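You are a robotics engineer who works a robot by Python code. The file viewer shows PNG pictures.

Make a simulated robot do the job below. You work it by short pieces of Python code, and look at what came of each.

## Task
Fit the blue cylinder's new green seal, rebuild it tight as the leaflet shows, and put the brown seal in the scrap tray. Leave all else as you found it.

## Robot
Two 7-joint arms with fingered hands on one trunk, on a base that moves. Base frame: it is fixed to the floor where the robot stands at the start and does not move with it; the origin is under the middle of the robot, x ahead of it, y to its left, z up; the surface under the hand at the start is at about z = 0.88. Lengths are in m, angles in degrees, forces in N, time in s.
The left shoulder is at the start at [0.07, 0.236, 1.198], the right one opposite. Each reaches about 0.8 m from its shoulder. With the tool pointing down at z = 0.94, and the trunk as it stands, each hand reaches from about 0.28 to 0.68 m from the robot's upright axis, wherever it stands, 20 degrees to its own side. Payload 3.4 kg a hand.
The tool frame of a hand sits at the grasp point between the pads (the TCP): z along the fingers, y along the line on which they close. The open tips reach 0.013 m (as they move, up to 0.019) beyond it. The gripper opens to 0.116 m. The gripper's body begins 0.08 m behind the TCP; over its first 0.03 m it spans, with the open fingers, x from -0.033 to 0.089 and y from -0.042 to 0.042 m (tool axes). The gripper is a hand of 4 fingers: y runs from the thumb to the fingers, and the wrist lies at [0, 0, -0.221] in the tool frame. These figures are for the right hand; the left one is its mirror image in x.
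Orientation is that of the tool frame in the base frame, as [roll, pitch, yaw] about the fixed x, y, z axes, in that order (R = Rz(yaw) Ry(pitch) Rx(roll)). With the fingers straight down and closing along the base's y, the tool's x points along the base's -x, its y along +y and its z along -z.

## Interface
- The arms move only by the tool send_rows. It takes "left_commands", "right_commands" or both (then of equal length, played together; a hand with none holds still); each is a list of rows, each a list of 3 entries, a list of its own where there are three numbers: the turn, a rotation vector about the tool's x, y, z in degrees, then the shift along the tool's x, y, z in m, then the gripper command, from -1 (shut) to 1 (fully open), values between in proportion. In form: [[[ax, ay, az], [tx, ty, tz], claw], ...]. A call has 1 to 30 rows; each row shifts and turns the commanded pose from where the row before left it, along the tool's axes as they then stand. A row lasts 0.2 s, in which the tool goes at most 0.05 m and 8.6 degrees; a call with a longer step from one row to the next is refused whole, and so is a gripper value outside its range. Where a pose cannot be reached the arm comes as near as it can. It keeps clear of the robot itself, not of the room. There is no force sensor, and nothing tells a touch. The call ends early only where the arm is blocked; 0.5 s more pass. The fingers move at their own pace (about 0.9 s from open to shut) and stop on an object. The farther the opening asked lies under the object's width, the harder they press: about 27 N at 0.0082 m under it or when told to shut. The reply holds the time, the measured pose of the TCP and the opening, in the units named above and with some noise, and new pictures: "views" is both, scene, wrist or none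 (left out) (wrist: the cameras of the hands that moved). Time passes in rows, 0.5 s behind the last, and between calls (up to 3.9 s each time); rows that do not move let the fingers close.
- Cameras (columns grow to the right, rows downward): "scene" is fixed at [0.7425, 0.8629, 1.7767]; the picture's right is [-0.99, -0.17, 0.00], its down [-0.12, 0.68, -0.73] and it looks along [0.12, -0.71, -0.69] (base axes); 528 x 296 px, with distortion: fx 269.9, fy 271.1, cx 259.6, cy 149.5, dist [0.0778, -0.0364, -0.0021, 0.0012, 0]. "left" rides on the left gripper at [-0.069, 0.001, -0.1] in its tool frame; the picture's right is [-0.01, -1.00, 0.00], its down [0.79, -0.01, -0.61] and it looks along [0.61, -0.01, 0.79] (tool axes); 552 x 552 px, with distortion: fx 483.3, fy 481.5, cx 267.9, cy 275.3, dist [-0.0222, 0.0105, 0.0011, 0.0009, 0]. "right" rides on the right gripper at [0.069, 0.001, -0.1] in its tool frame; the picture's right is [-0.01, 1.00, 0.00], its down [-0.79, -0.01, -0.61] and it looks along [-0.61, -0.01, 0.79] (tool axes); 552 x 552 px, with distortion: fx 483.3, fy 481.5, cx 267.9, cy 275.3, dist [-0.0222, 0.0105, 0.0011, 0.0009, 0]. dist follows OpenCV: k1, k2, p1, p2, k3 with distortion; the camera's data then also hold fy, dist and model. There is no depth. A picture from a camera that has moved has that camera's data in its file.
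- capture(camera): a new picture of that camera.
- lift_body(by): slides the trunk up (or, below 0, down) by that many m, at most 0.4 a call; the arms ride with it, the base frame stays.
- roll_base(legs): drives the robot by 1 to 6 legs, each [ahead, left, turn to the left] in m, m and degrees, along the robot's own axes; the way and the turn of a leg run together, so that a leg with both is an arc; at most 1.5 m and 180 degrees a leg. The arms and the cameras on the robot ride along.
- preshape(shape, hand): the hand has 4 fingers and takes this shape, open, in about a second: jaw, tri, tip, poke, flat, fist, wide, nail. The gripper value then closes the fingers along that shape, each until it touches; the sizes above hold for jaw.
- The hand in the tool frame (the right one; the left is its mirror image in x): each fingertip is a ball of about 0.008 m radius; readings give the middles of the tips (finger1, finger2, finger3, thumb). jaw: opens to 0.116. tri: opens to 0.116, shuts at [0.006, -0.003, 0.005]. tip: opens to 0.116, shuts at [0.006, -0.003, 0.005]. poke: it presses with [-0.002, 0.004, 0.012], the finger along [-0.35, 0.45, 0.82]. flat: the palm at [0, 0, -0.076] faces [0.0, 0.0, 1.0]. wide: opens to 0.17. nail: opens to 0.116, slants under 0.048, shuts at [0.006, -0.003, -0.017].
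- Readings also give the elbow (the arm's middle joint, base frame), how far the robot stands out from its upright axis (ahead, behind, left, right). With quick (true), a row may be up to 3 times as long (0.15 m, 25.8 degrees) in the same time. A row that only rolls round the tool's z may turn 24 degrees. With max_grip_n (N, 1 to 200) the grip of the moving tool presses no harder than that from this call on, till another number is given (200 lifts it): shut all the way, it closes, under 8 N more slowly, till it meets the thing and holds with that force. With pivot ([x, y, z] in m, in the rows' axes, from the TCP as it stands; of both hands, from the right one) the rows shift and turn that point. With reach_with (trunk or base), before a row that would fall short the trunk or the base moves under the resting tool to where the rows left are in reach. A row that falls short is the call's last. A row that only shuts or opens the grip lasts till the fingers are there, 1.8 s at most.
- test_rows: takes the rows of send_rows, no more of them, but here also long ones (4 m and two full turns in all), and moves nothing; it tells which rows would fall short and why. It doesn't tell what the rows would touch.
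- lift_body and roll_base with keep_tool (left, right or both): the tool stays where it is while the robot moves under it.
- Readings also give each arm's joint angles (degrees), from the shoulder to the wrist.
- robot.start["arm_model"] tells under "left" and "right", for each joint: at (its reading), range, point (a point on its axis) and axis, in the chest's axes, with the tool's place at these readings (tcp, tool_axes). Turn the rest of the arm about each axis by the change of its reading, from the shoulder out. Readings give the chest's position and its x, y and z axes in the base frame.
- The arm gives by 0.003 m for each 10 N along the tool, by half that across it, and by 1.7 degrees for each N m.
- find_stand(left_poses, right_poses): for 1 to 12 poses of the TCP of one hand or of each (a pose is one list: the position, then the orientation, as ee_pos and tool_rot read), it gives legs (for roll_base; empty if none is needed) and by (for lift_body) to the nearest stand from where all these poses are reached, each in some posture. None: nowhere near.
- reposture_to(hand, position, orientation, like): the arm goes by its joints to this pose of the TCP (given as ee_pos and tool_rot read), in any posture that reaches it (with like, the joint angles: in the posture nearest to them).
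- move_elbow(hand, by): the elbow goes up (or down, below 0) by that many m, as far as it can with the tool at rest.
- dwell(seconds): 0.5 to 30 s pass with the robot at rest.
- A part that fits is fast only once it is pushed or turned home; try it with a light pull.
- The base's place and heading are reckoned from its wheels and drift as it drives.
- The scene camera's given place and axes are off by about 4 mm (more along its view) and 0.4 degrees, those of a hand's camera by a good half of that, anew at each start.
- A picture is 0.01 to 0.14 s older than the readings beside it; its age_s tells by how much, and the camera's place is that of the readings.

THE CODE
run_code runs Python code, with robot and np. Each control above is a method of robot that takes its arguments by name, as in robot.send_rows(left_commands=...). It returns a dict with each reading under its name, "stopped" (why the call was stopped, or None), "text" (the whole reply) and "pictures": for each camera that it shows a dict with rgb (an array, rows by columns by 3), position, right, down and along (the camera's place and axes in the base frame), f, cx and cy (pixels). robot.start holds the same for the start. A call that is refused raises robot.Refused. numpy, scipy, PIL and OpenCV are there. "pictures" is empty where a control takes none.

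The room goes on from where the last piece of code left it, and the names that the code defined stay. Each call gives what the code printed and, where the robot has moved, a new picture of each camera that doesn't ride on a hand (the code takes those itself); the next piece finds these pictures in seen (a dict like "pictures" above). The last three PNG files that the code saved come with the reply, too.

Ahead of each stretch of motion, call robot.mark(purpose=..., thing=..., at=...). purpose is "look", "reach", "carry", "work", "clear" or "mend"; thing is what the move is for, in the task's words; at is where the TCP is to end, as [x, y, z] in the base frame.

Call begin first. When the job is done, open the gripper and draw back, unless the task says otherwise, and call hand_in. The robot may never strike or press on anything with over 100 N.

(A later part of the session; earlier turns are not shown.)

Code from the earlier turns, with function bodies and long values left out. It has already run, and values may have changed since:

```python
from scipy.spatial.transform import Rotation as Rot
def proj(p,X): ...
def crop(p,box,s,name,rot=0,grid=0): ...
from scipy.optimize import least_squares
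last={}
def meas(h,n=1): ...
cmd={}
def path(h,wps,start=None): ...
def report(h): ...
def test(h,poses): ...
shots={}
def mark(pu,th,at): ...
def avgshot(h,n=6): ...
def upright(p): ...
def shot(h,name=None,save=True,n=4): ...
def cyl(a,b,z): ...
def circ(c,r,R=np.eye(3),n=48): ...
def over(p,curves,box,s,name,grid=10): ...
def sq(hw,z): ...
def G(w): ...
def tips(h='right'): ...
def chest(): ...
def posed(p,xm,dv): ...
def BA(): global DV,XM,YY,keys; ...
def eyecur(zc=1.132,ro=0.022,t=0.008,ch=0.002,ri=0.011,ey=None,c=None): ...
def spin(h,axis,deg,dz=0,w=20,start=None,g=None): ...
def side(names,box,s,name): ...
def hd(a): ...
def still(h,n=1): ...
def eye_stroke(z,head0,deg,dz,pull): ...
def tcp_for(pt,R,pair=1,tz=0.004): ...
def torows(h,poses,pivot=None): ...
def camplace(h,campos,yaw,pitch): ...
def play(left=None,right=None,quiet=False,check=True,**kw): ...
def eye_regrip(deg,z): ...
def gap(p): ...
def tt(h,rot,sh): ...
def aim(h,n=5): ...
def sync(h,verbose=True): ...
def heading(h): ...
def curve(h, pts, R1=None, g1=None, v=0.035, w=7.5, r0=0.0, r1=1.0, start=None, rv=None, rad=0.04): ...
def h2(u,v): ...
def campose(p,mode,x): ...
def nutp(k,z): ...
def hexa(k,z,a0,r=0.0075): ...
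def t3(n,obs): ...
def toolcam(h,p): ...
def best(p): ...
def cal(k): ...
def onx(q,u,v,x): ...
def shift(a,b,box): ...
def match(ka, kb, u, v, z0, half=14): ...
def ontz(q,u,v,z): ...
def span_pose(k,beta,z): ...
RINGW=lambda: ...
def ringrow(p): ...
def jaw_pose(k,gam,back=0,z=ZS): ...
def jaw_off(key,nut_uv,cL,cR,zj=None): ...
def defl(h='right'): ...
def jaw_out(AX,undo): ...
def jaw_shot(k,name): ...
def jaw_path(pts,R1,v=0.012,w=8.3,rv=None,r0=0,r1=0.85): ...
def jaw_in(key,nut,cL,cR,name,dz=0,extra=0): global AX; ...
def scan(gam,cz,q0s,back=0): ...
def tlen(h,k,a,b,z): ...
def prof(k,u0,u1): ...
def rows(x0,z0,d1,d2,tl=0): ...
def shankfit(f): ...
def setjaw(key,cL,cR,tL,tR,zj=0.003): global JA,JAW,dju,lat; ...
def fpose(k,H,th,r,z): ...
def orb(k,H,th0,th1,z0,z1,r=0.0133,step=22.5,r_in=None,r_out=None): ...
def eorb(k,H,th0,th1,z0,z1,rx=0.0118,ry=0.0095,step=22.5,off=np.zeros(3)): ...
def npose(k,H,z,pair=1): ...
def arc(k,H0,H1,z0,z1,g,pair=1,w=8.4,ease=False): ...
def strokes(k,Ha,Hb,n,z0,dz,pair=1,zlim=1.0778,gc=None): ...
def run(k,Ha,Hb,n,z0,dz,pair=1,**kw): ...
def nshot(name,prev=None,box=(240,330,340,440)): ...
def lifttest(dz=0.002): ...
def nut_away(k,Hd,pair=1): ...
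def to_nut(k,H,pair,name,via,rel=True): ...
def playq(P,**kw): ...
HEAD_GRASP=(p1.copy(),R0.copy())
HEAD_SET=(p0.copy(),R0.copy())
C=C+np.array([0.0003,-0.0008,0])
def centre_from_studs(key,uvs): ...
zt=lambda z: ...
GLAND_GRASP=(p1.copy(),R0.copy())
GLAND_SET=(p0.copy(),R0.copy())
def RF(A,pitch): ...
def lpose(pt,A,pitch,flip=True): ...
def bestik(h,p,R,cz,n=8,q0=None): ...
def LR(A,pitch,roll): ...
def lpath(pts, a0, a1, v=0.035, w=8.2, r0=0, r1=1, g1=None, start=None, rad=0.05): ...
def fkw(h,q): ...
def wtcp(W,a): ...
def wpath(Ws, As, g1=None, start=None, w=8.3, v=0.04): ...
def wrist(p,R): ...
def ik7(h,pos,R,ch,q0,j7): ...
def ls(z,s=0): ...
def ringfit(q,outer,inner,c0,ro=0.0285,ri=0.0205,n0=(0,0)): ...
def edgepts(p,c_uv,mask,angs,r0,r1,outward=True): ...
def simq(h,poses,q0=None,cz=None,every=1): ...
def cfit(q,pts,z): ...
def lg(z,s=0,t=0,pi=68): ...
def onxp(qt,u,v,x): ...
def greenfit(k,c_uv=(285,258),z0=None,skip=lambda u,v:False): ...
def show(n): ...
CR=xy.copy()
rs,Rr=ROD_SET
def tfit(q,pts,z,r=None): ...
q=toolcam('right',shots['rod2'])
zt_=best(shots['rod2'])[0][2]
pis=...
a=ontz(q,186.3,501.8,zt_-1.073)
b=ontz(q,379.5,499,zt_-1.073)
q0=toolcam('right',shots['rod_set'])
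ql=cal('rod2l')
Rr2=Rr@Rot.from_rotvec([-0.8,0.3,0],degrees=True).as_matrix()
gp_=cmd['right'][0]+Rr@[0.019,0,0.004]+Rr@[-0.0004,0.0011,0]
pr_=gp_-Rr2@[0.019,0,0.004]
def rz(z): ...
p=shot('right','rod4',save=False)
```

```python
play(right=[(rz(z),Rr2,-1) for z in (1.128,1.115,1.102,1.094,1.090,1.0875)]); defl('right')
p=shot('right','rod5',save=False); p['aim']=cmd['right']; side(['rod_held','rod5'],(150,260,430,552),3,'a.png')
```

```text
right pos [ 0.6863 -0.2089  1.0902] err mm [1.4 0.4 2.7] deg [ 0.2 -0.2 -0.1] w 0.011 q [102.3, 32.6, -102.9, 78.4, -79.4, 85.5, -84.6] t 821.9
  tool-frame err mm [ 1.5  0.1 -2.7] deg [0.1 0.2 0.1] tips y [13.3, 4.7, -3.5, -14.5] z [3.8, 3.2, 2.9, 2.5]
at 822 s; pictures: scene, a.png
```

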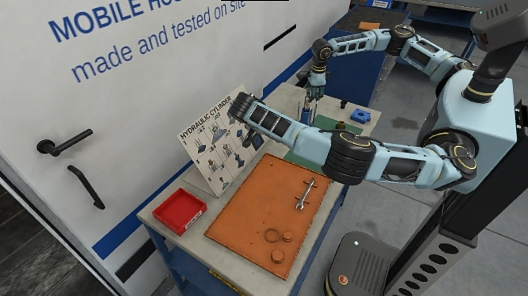

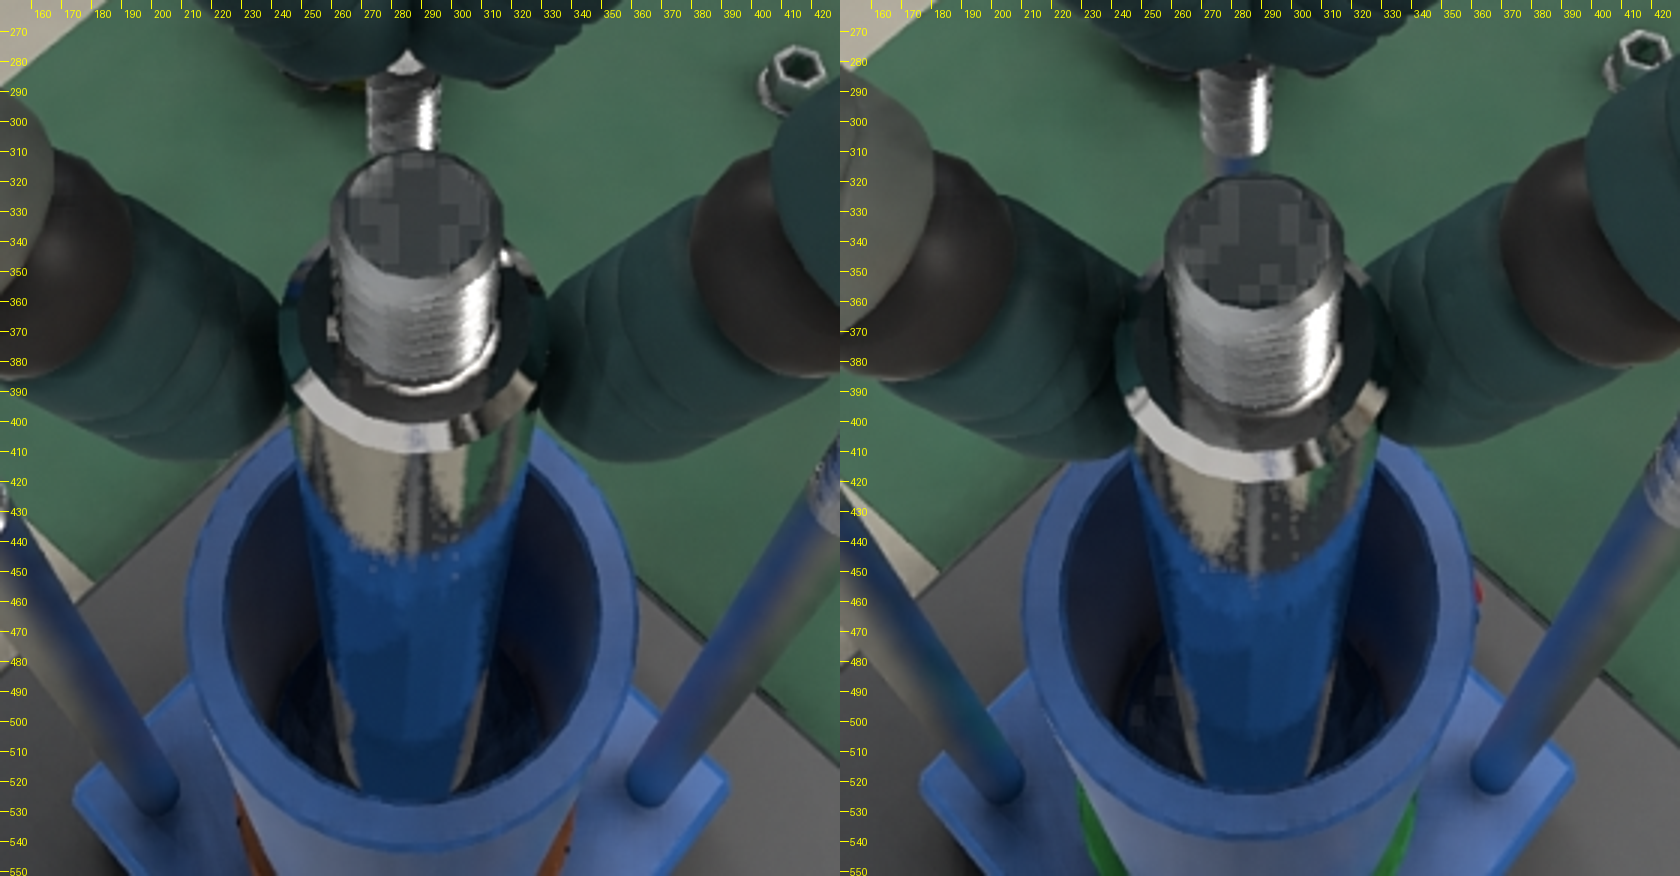

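```python
for k in ['r143','gland_held','r144','r145','gland_set','gland_set2']: print(k,shots[k]['tcp'],np.array(shots[k]['tips'])[:,1].round(4))
side(['gland_held','gland_set','gland_set2'],(130,150,450,480),2,'a.png')
```

```text
r143 [ 0.7035 -0.206   1.0398] [ 0.0321  0.032  -0.0322 -0.0326]
gland_held [ 0.7047 -0.2045  1.037 ] [ 0.0233  0.0223 -0.0221 -0.0226]
r144 [ 0.7044 -0.2028  1.0447] [ 0.0233  0.0223 -0.0221 -0.0226]
r145 [ 0.7037 -0.2029  1.1497] [ 0.0233  0.0209 -0.0221 -0.0226]
gland_set [ 0.5227 -0.2708  0.899 ] [ 0.0218  0.0209 -0.0221 -0.0226]
gland_set2 [ 0.5231 -0.2708  0.8977] [ 0.0218  0.0209 -0.0221 -0.0226]
at 822 s; pictures: a.png
```

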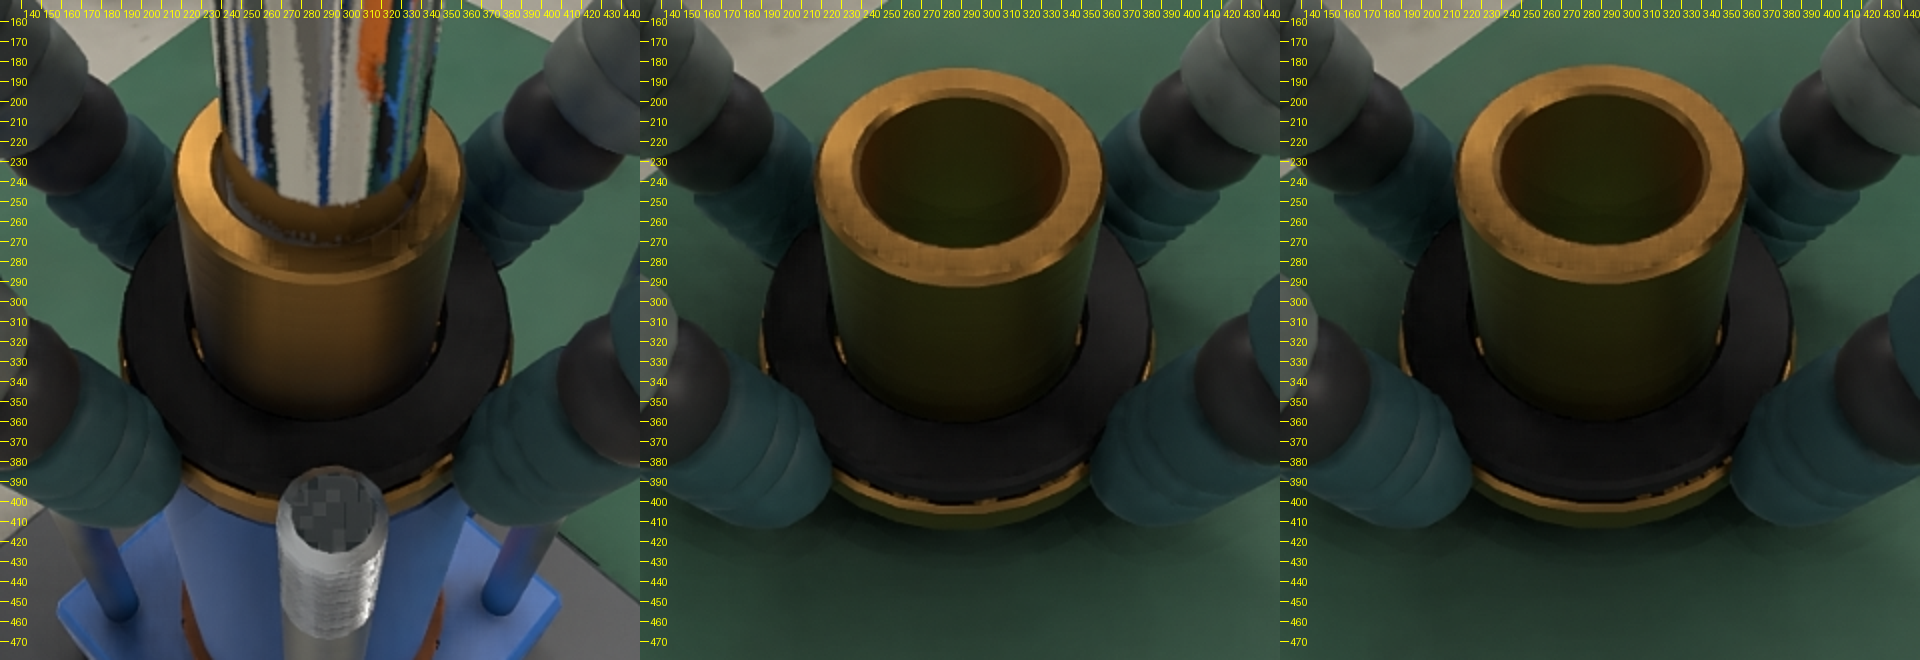

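```python
gs,Rg=GLAND_SET
mark('clear','piston rod',rz(1.14))
play(right=[(rz(1.0895),Rr2,-1),(rz(1.09),Rr2,G(0.045))],quiet=True)
mark('reach','gland',gs)
P=curve('right',[rz(1.145),np.array([0.60,-0.24,1.13]),np.r_[gs[:2],0.99],gs],Rg,G(0.05),v=0.035,rad=0.03,r0=0.1)
play(right=P); sync('right')
p=shot('right','gl1',save=False); p['aim']=cmd['right']; side(['gland_set2','gl1'],(130,150,450,480),3,'a.png')
```

```text
right pos [ 0.5223 -0.2707  0.8991] err mm [0.3 0.3 1.3] deg [ 0.   0.  -0.1] w 0.0486 q [87.2, 61.7, -116.1, 106.7, -100.5, 63.0, -81.1] t 827.0
sync right drift [0.1 0.3 0. ] [-0.01  0.   -0.  ] meas-aim [ 0.2 -0.   1.3]
at 827 s; pictures: scene, a.png
```

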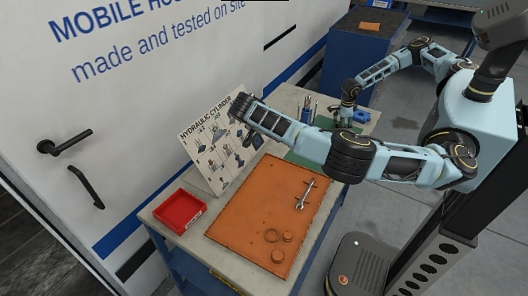

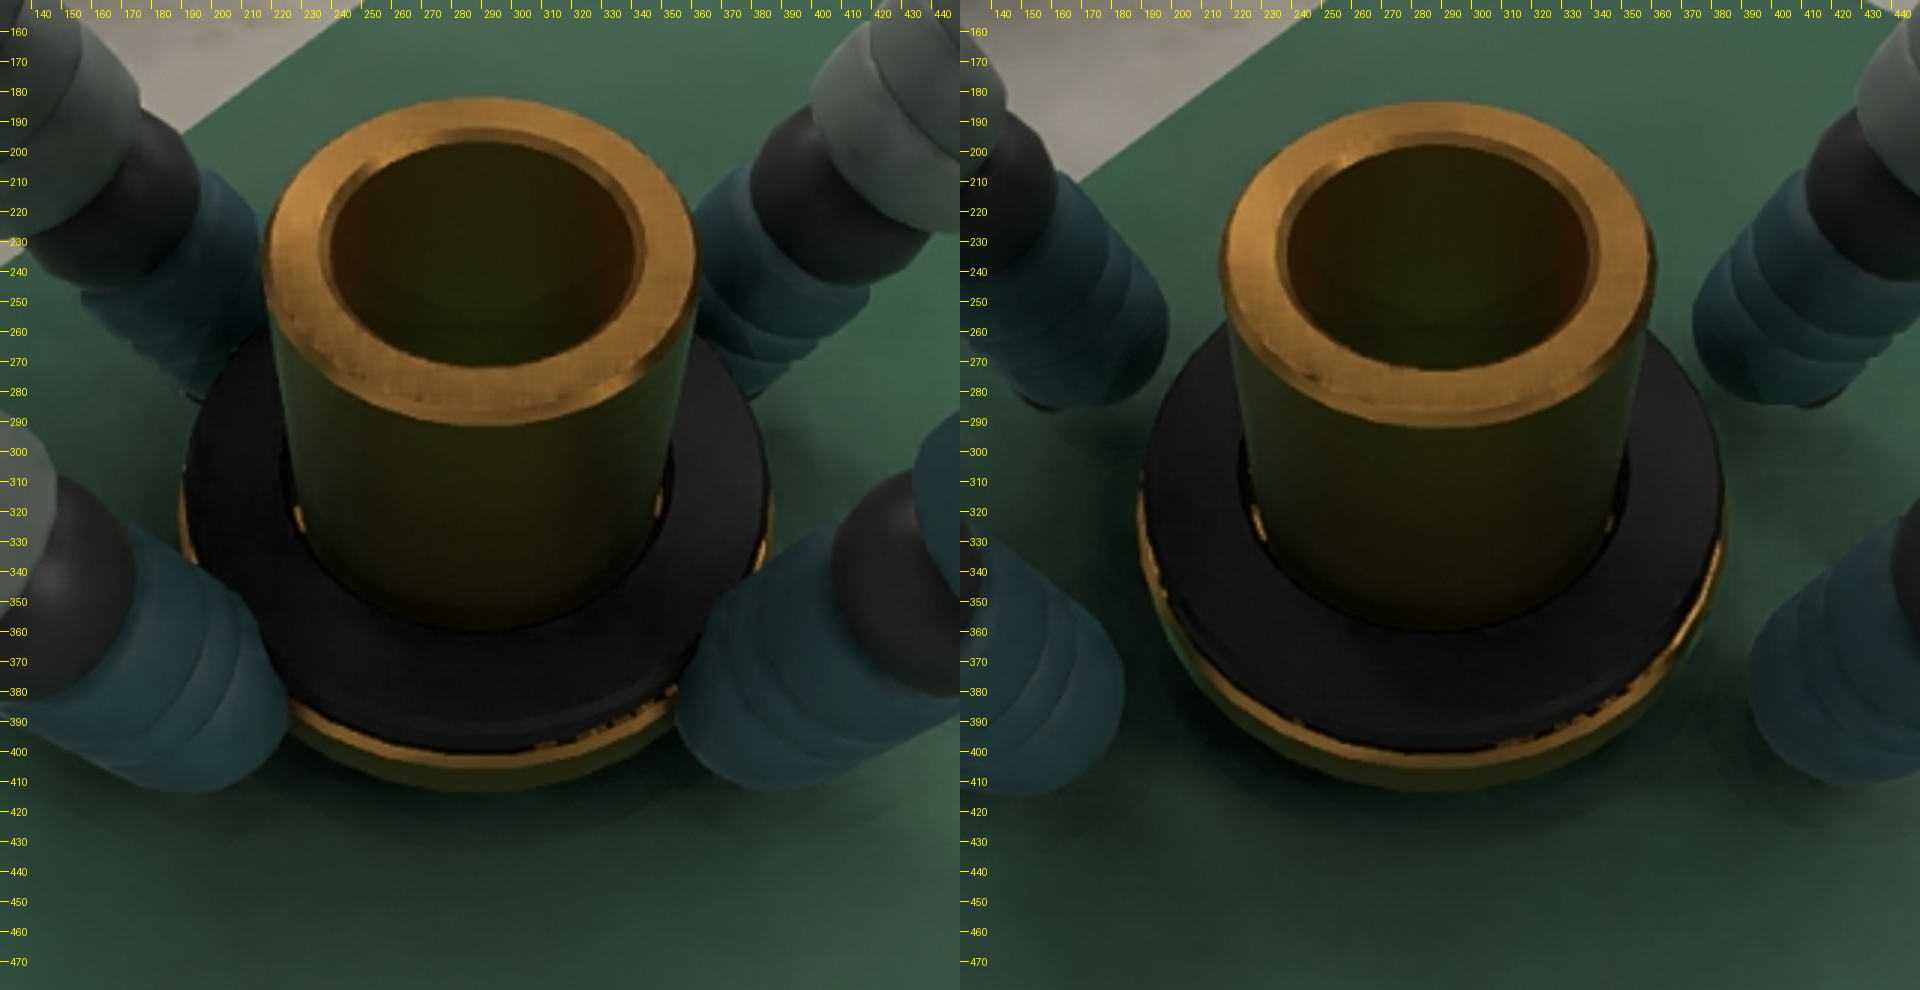

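```python
p1=cmd['right'][0]+[0,0,-0.0005]
play(right=[(p1,Rg,G(0.04)),(p1,Rg,-1)],max_grip_n=18); tips('right')
gg=GLAND_GRASP[0]
mark('carry','gland',gg)
P=[(p1+[0,0,0.003],Rg,-1)]; P+=curve('right',[p1+[0,0,0.10],np.array([0.60,-0.24,1.16]),np.r_[CR,1.175],np.r_[CR,1.142]],Rg,v=0.035,rad=0.03,start=P[-1])
play(right=P); sync('right'); defl('right')
p=shot('right','gl2'); p['aim']=cmd['right']; p=shot('left','gl2l',save=False); p['aim']=cmd['left']; crop(p,(240,190,335,345),6,'b.png',grid=10)
```

```text
right pos [ 0.5231 -0.2711  0.8973] err mm [ 1.  -0.4 -0. ] deg [ 0.   0.  -0.1] w 0.0341 q [87.0, 61.6, -116.1, 106.5, -100.6, 62.9, -81.1] t 828.2
[[0.0195, 0.0226, 0.0037], [-0.0193, 0.0225, 0.004], [-0.0182, -0.023, 0.0038], [0.0193, -0.0231, 0.0037]]
right pos [ 0.7034 -0.2051  1.1423] err mm [-0.  -1.5  0.3] deg [ 0.   0.  -0.1] w 0.0336 q [105.1, 27.1, -99.3, 68.6, -76.8, 92.6, -88.2] t 832.7
sync right drift [ 0.3  0.1 -0.1] [ 0.    0.   -0.01] meas-aim [-0.3 -1.6  0.4]
  tool-frame err mm [-0.8  1.4 -0.4] deg [0.  0.  0.1] tips y [22.2, 22.5, -21.4, -23.1] z [4.0, 4.0, 3.7, 2.9]
at 833 s; pictures: scene, gl2.png, b.png
```

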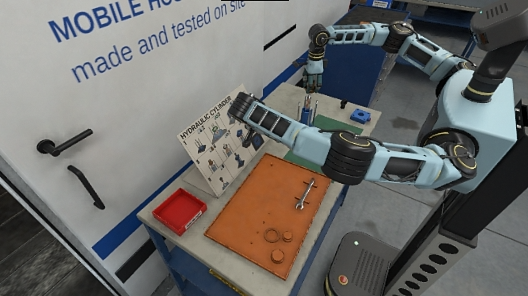

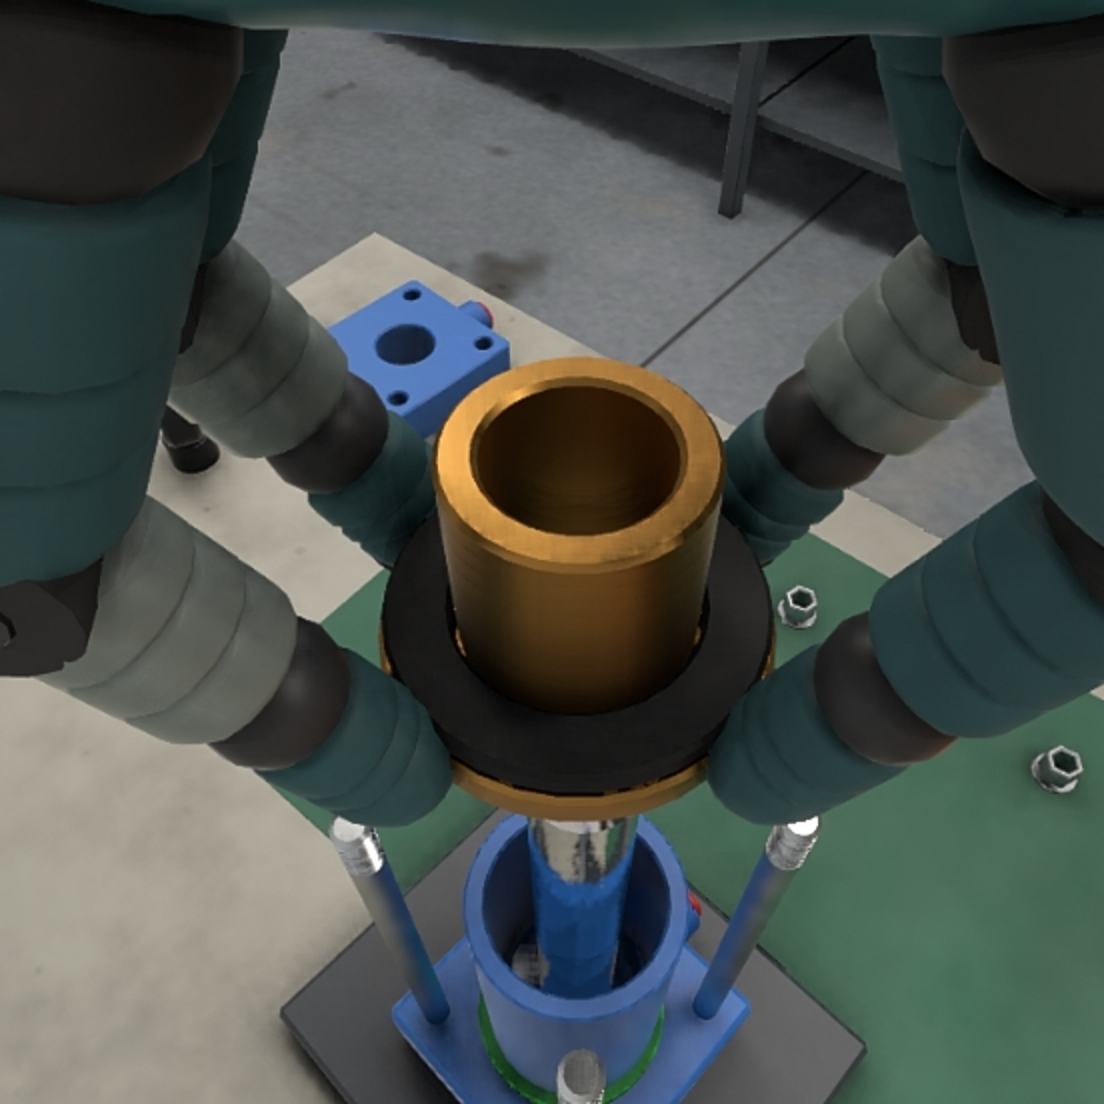

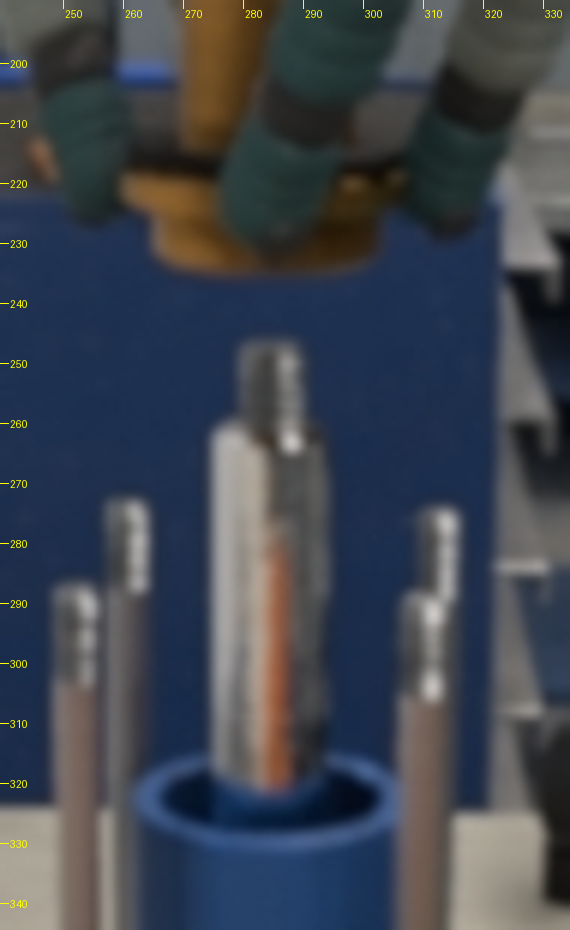

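```python
q=toolcam('right',shots['gl2']); zt_=best(shots['gl2'])[0][2]
print('boss top',tfit(q,[(217,232),(290,179),(362,234),(290,283),(238,268),(341,269),(236,196),(343,197)],-0.0245))
print('flange',tfit(q,[(190,322),(388,325),(289,399),(240,388),(338,389)],0.004))
print('barrel',tfit(q,[(232,455),(240,425),(344,452),(337,425),(288,509),(250,492),(326,491)],zt_-1.028))
a=ontz(q,175,414,zt_-1.073); b=ontz(q,400.5,412,zt_-1.073); print('studs',((a+b)/2*1000).round(1),np.linalg.norm(a-b))
for u0,u1,v in ((265,318,413),(271,308,490)):
    a=onxp(q,u0,v,0.001); b=onxp(q,u1,v,0.001); print('rod',((a+b)/2*1000).round(1),np.linalg.norm(a-b))
```

```text
boss top (array([-3.4, -0. , 15. ]), np.float64(0.32))
flange (array([-2.3, -0.2, 25.3]), np.float64(0.06))
barrel (array([ 0.1, -0.9, 24.2]), np.float64(0.57))
studs [ 1.4 -0.4 69.3] 0.08138887436771337
rod [ 1.  -1.7 70.2] 0.019224395599182542
rod [  1.   -2.3 187.2] 0.02068169867040399
at 833 s; pictures: none, as the robot has not moved
```

```python
xy=(cmd['right'][0]+Rg@[0.0004,-0.0011,0])[:2]
mark('work','gland',np.r_[xy,1.0355])
play(right=[(np.r_[xy,z],Rg,-1) for z in (1.137,1.128,1.120,1.115,1.111,1.106,1.10)]); defl('right')
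if abs(meas('right')[0][2]-1.10)<0.002:
    play(right=[(np.r_[xy,z],Rg,-1) for z in (1.092,1.075,1.060,1.052,1.048,1.045,1.042,1.039,1.036,1.034)]); defl('right')
p=shot('right','gl3',save=False); p['aim']=cmd['right']; side(['gland_held','gl3'],(130,150,450,520),3,'a.png')
p=shot('left','gl3l',save=False); p['aim']=cmd['left']; crop(p,(240,230,335,345),8,'b.png',grid=10)
```

```text
right pos [ 0.7034 -0.2039  1.0983] err mm [-0.3 -1.6 -1.7] deg [ 0.   0.  -0.1] w 0.0332 q [102.5, 27.8, -102.6, 71.0, -77.6, 87.1, -87.2] t 834.8
  tool-frame err mm [-0.8  1.4  1.7] deg [ 0.  -0.   0.1] tips y [22.2, 22.5, -21.4, -23.1] z [4.0, 4.0, 3.7, 2.9]
right pos [ 0.7034 -0.2027  1.0357] err mm [-0.3 -0.4  1.7] deg [ 0.   0.  -0.1] w 0.0332 q [96.2, 27.4, -104.6, 70.8, -81.0, 80.6, -87.0] t 837.4
  tool-frame err mm [-0.4  0.2 -1.7] deg [ 0.  -0.   0.1] tips y [22.2, 20.8, -21.4, -23.1] z [4.0, 4.2, 3.7, 2.9]
at 837 s; pictures: scene, a.png, b.png
```

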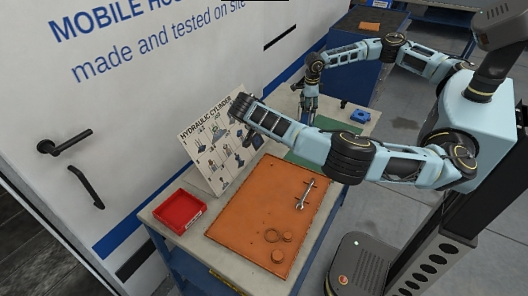

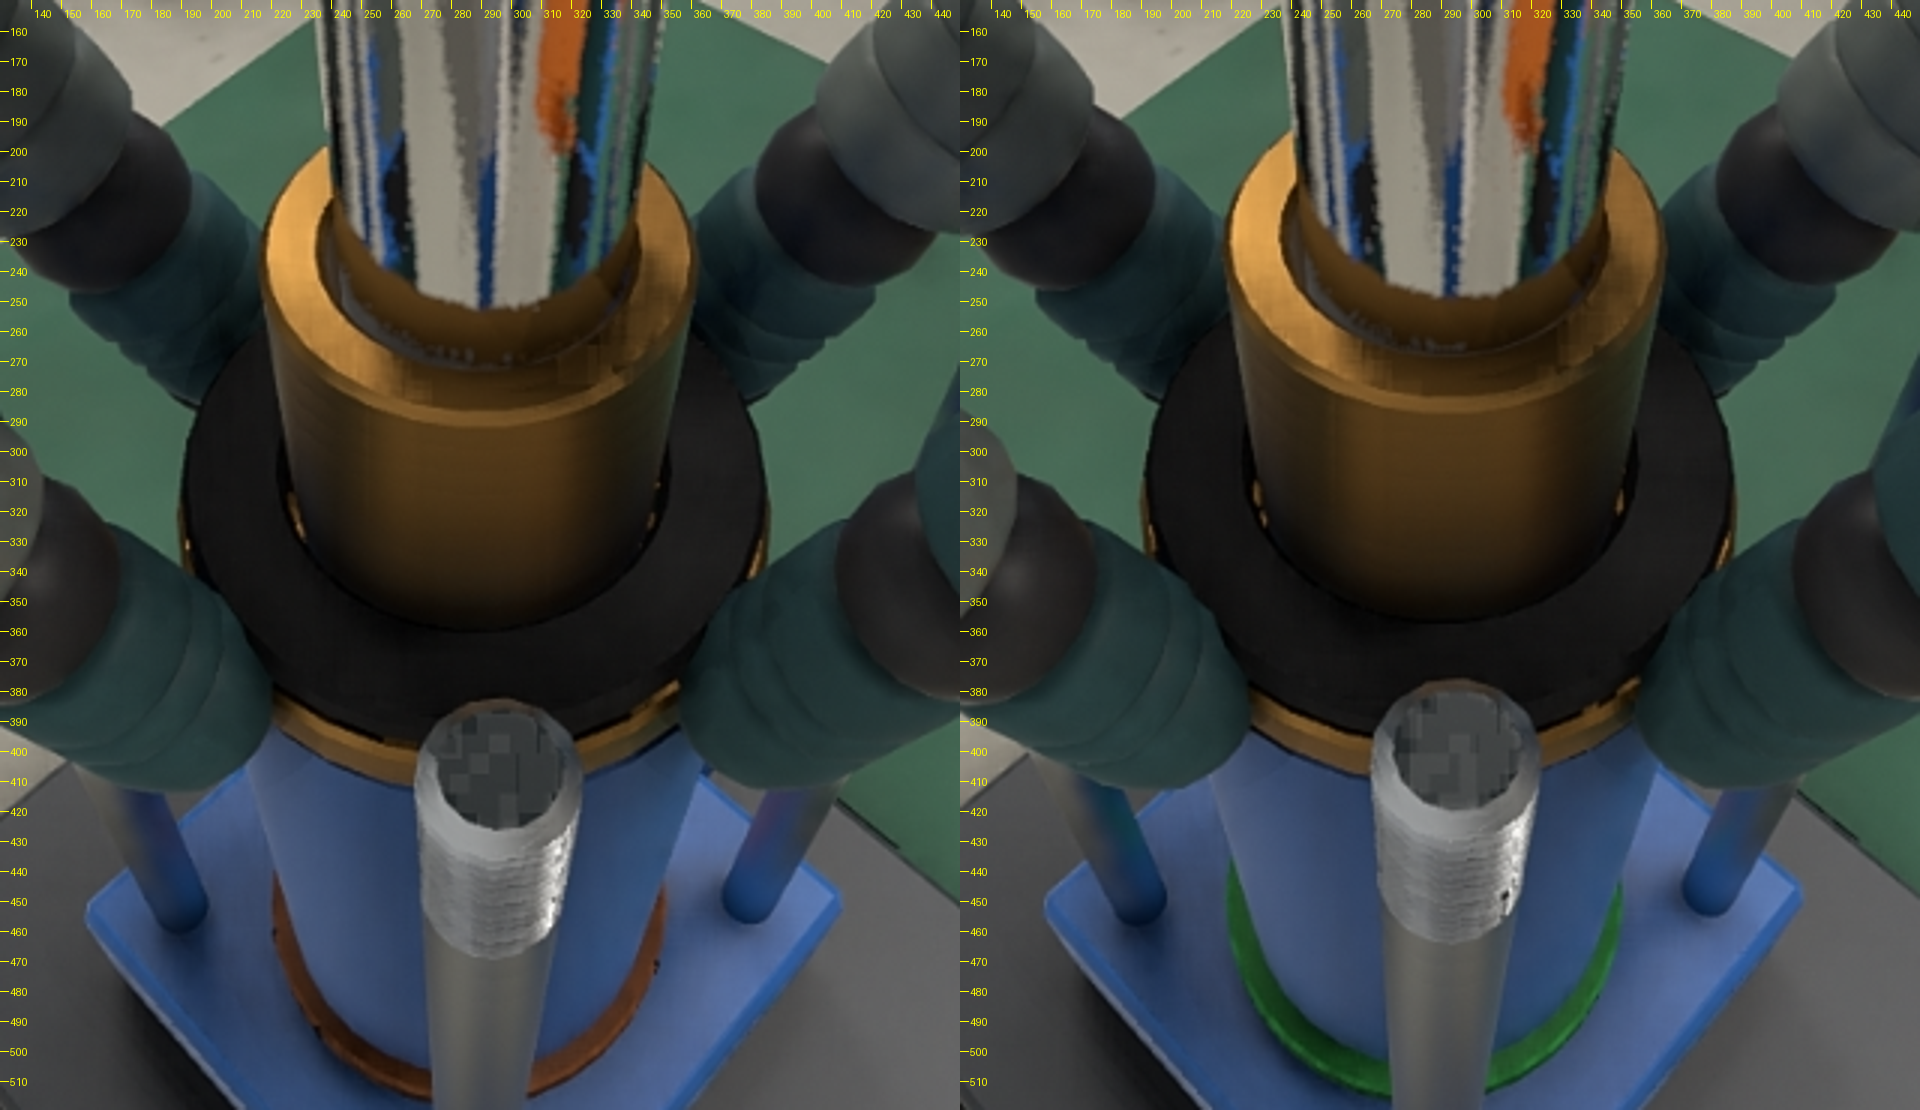

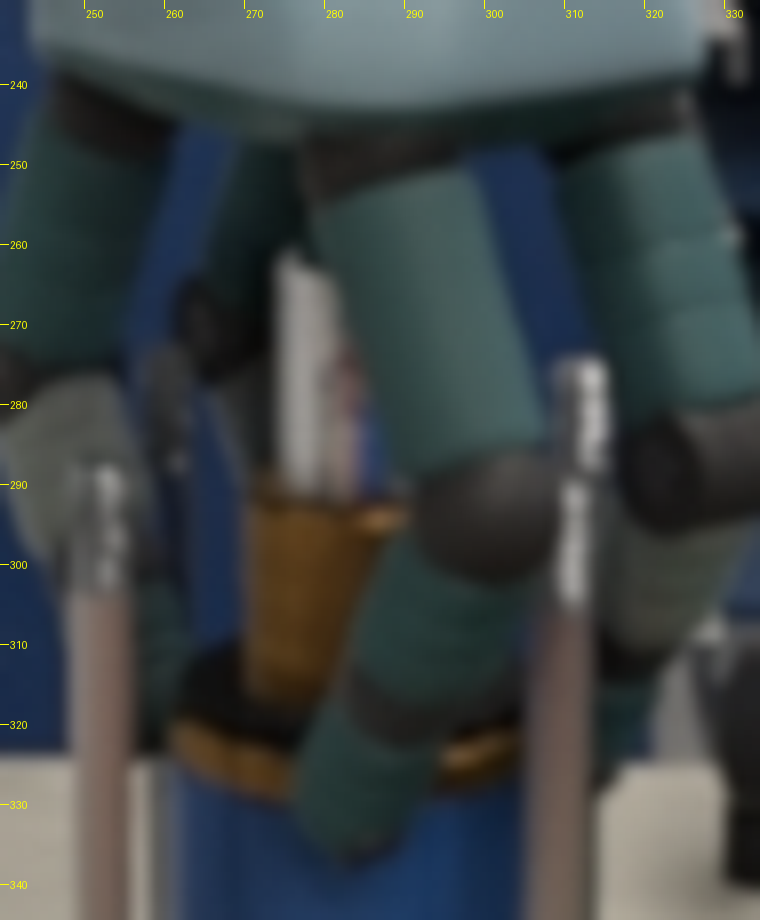

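```python
hs,Rh=HEAD_SET
mark('clear','gland',np.r_[xy,1.14])
play(right=[(np.r_[xy,1.035],Rg,-1),(np.r_[xy,1.035],Rg,G(0.05))],quiet=True)
mark('reach','head',hs)
P=path('right',[dict(p=np.r_[xy,1.06],n=2,ease=False)])
Q=curve('right',[np.r_[xy,1.15],np.array([0.56,-0.29,1.13]),np.r_[hs[:2],0.99],hs],Rh,v=0.04,rad=0.03,r0=0.2,r1=0.8,start=P[-1])
n=len(Q); Q=[(p_,R_,G(0.05+0.046*np.clip((i-3)/(n-9),0,1))) for i,(p_,R_,g_) in enumerate(Q)]
play(right=P+Q); sync('right')
p=shot('right','hd1',save=False); p['aim']=cmd['right']; side(['head_set','hd1'],(60,150,520,552),2,'a.png')
p=shot('left','hd1l',save=False); p['aim']=cmd['left']; crop(p,(235,230,340,450),5,'b.png',grid=10)
```

```text
right pos [ 0.419  -0.3806  0.9   ] err mm [0.4 0.4 2.2] deg [ 0.1  0.  -0.2] w 0.0981 q [88.3, 86.7, -117.5, 108.0, -99.9, 62.3, -60.0] t 843.5
sync right drift [-0.1  0.1  0.4] [ 0.    0.   -0.01] meas-aim [0.4 0.3 1.8]
at 844 s; pictures: scene, a.png, b.png
```

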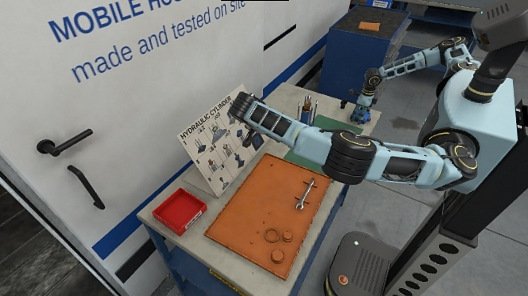

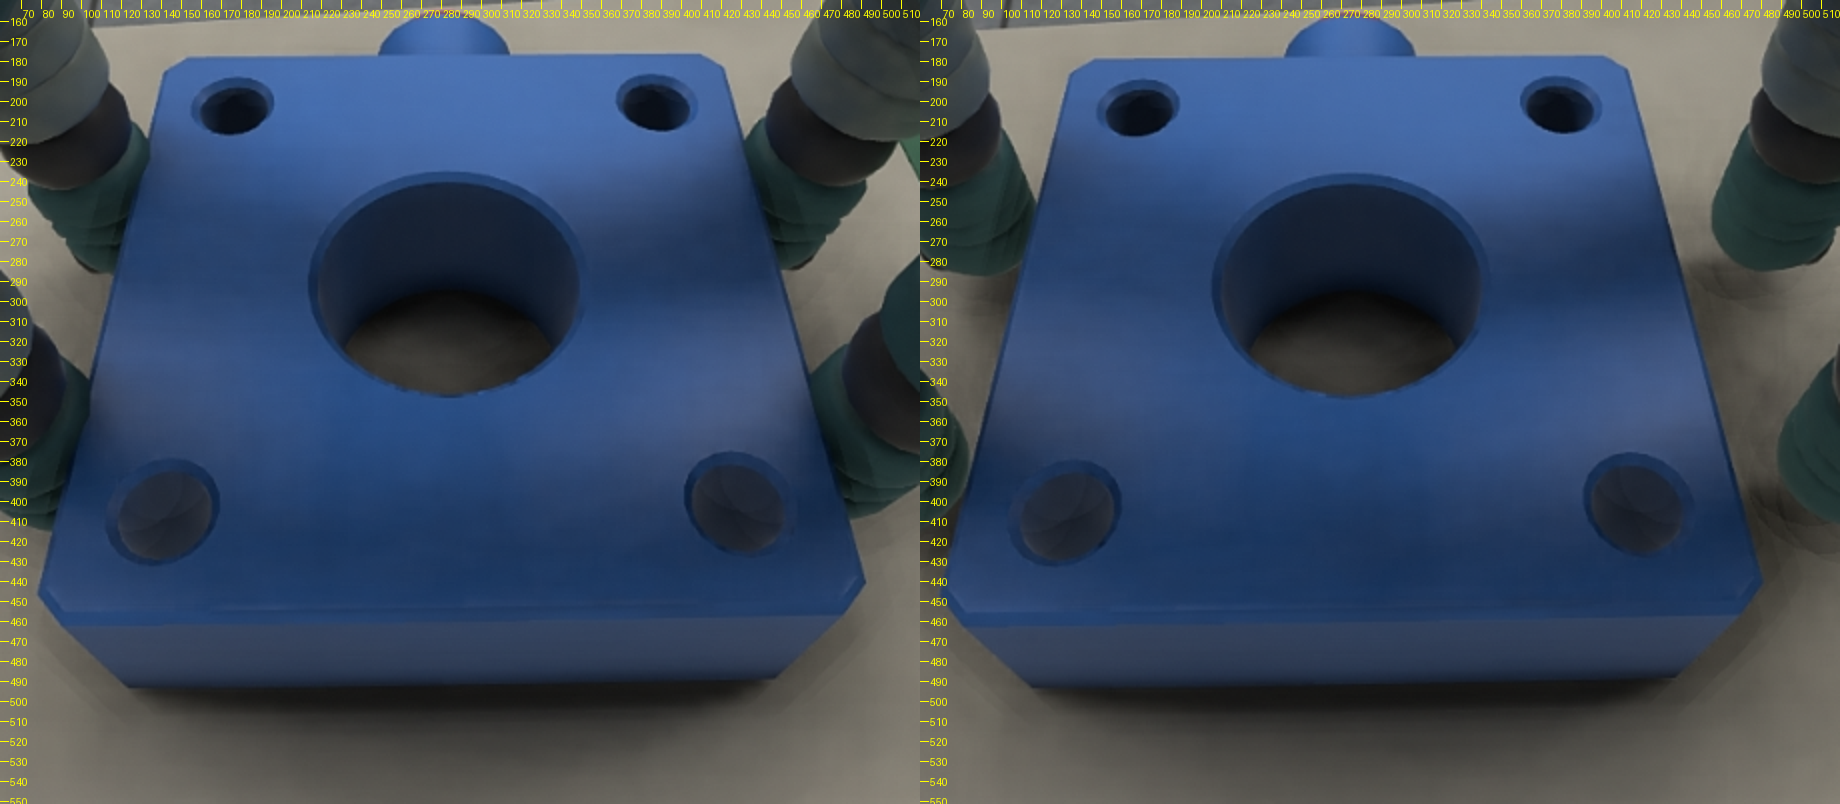

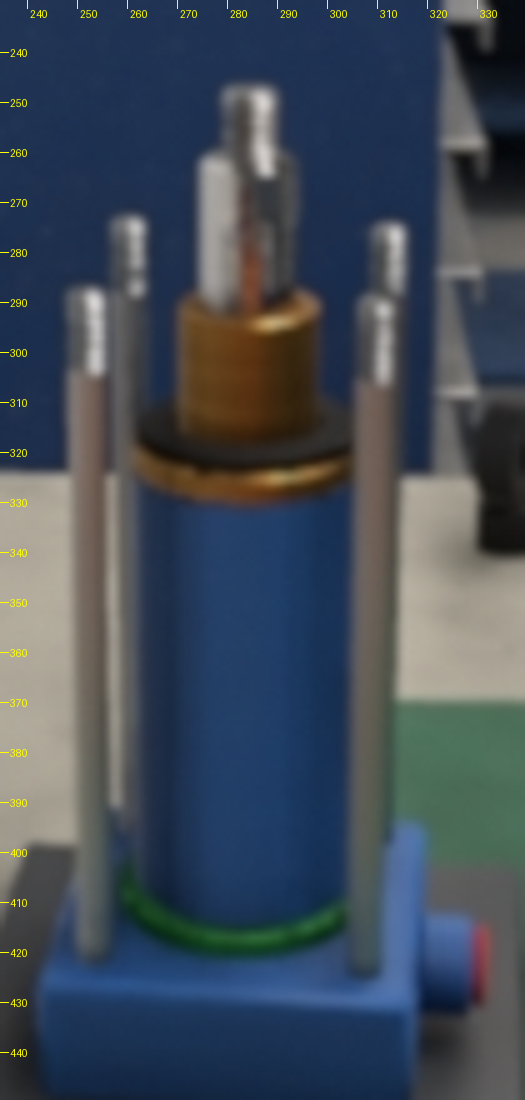

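```python
p1=cmd['right'][0]+Rh@[0,0.0024,0.0005]
play(right=[(p1,Rh,G(0.088)),(p1,Rh,-1)],max_grip_n=200); tips('right')
hg=HEAD_GRASP[0]
mark('carry','head',hg)
P=[(p1+[0,0,0.003],Rh,-1)]; P+=curve('right',[p1+[0,0,0.12],np.array([0.56,-0.29,1.16]),np.r_[hg[:2],1.175],np.r_[hg[:2],1.14]],Rh,v=0.035,rad=0.03,start=P[-1])
play(right=P); sync('right'); defl('right')
p=shot('right','hd2',save=False); p['aim']=cmd['right']; side(['head_held','hd2'],(60,150,520,552),2,'a.png')
p=shot('left','hd2l',save=False); p['aim']=cmd['left']; crop(p,(225,190,345,345),6,'b.png',grid=10)
print(shots['head_held']['tcp'],shots['head_set']['tcp'])
```

```text
right pos [ 0.4183 -0.3824  0.8985] err mm [0.8 0.6 0.8] deg [ 0.   0.1 -0.2] w 0.0729 q [88.1, 86.7, -117.6, 107.8, -99.9, 62.1, -60.3] t 845.1
[[0.0191, 0.0469, 0.0065], [-0.0193, 0.0484, 0.0051], [-0.0194, -0.0424, 0.0046], [0.0177, -0.0417, 0.0033]]
right pos [ 0.7046 -0.2029  1.1399] err mm [ 0.6  0.6 -0.1] deg [ 0.1  0.  -0.2] w 0.0726 q [105.8, 26.9, -100.9, 69.1, -75.7, 91.5, -42.9] t 849.5
sync right drift [ 0.1 -0.5 -0.1] [ 0.  0. -0.] meas-aim [0.5 1.  0. ]
  tool-frame err mm [-0.1 -1.1 -0. ] deg [ 0.1 -0.1  0.2] tips y [46.9, 48.4, -42.4, -41.7] z [6.5, 5.1, 4.6, 3.3]
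[ 0.7041 -0.2021  1.0549] [ 0.4179 -0.3829  0.8982]
at 850 s; pictures: scene, a.png, b.png
```

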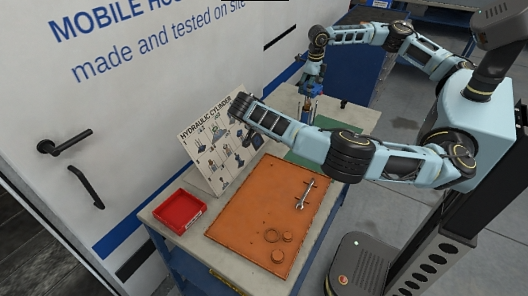

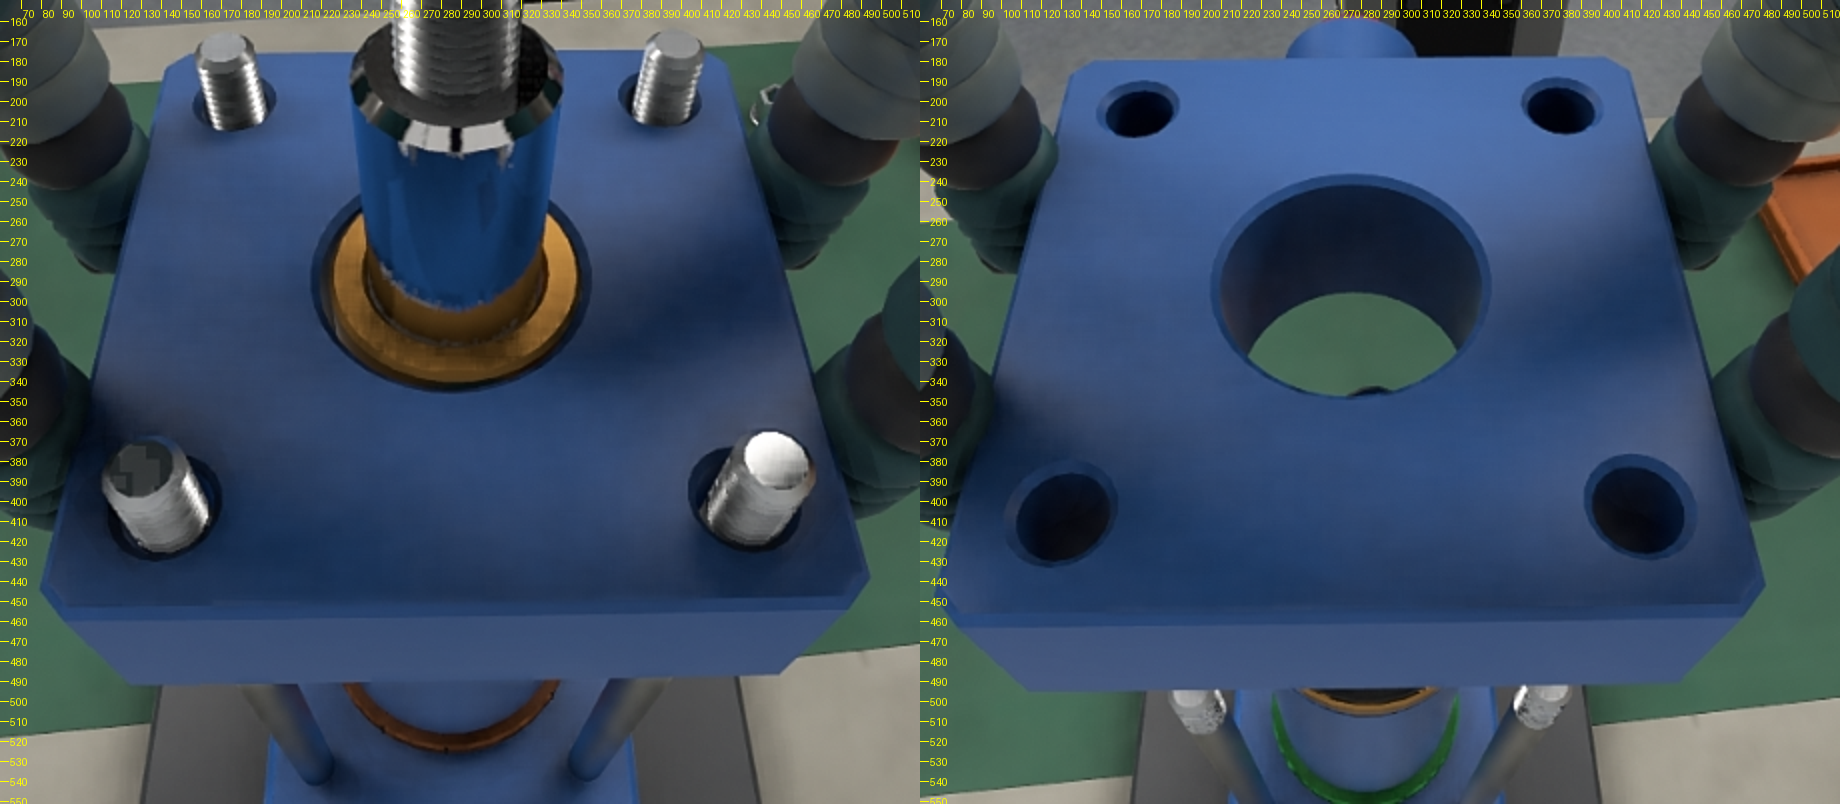

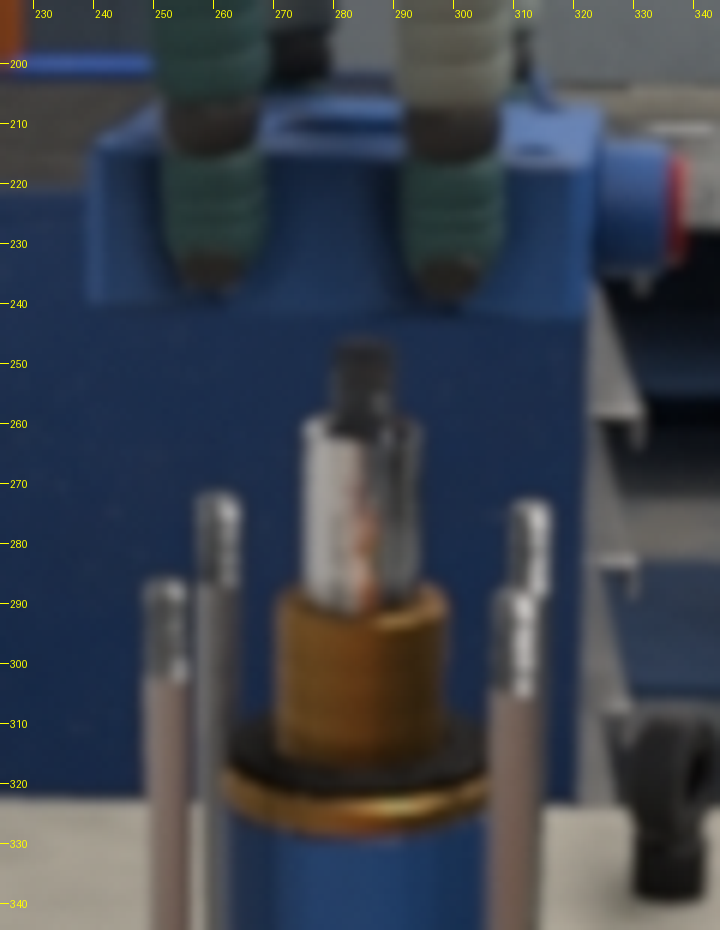

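```python
xy=(hg+Rh@[0,-0.0020,0])[:2]
play(right=path('right',[dict(p=np.r_[xy,1.128],n=2),dict(p=np.r_[xy,1.097],v=0.012)])); defl('right')
p=shot('right','hd3',save=False); p['aim']=cmd['right']; crop(p,(60,150,520,552),3,'a.png',grid=10)
p=shot('left','hd3l',save=False); p['aim']=cmd['left']; crop(p,(225,230,345,345),8,'b.png',grid=10)
```

```text
right pos [ 0.7057 -0.1995  1.0968] err mm [ 0.8  2.2 -0.2] deg [ 0.1  0.  -0.2] w 0.0726 q [101.6, 27.5, -102.1, 70.9, -78.1, 86.9, -41.9] t 851.9
  tool-frame err mm [-0.3 -2.3  0.2] deg [ 0.1 -0.1  0.2] tips y [46.9, 48.4, -42.4, -41.7] z [6.5, 5.1, 4.6, 3.3]
at 852 s; pictures: scene, a.png, b.png
```

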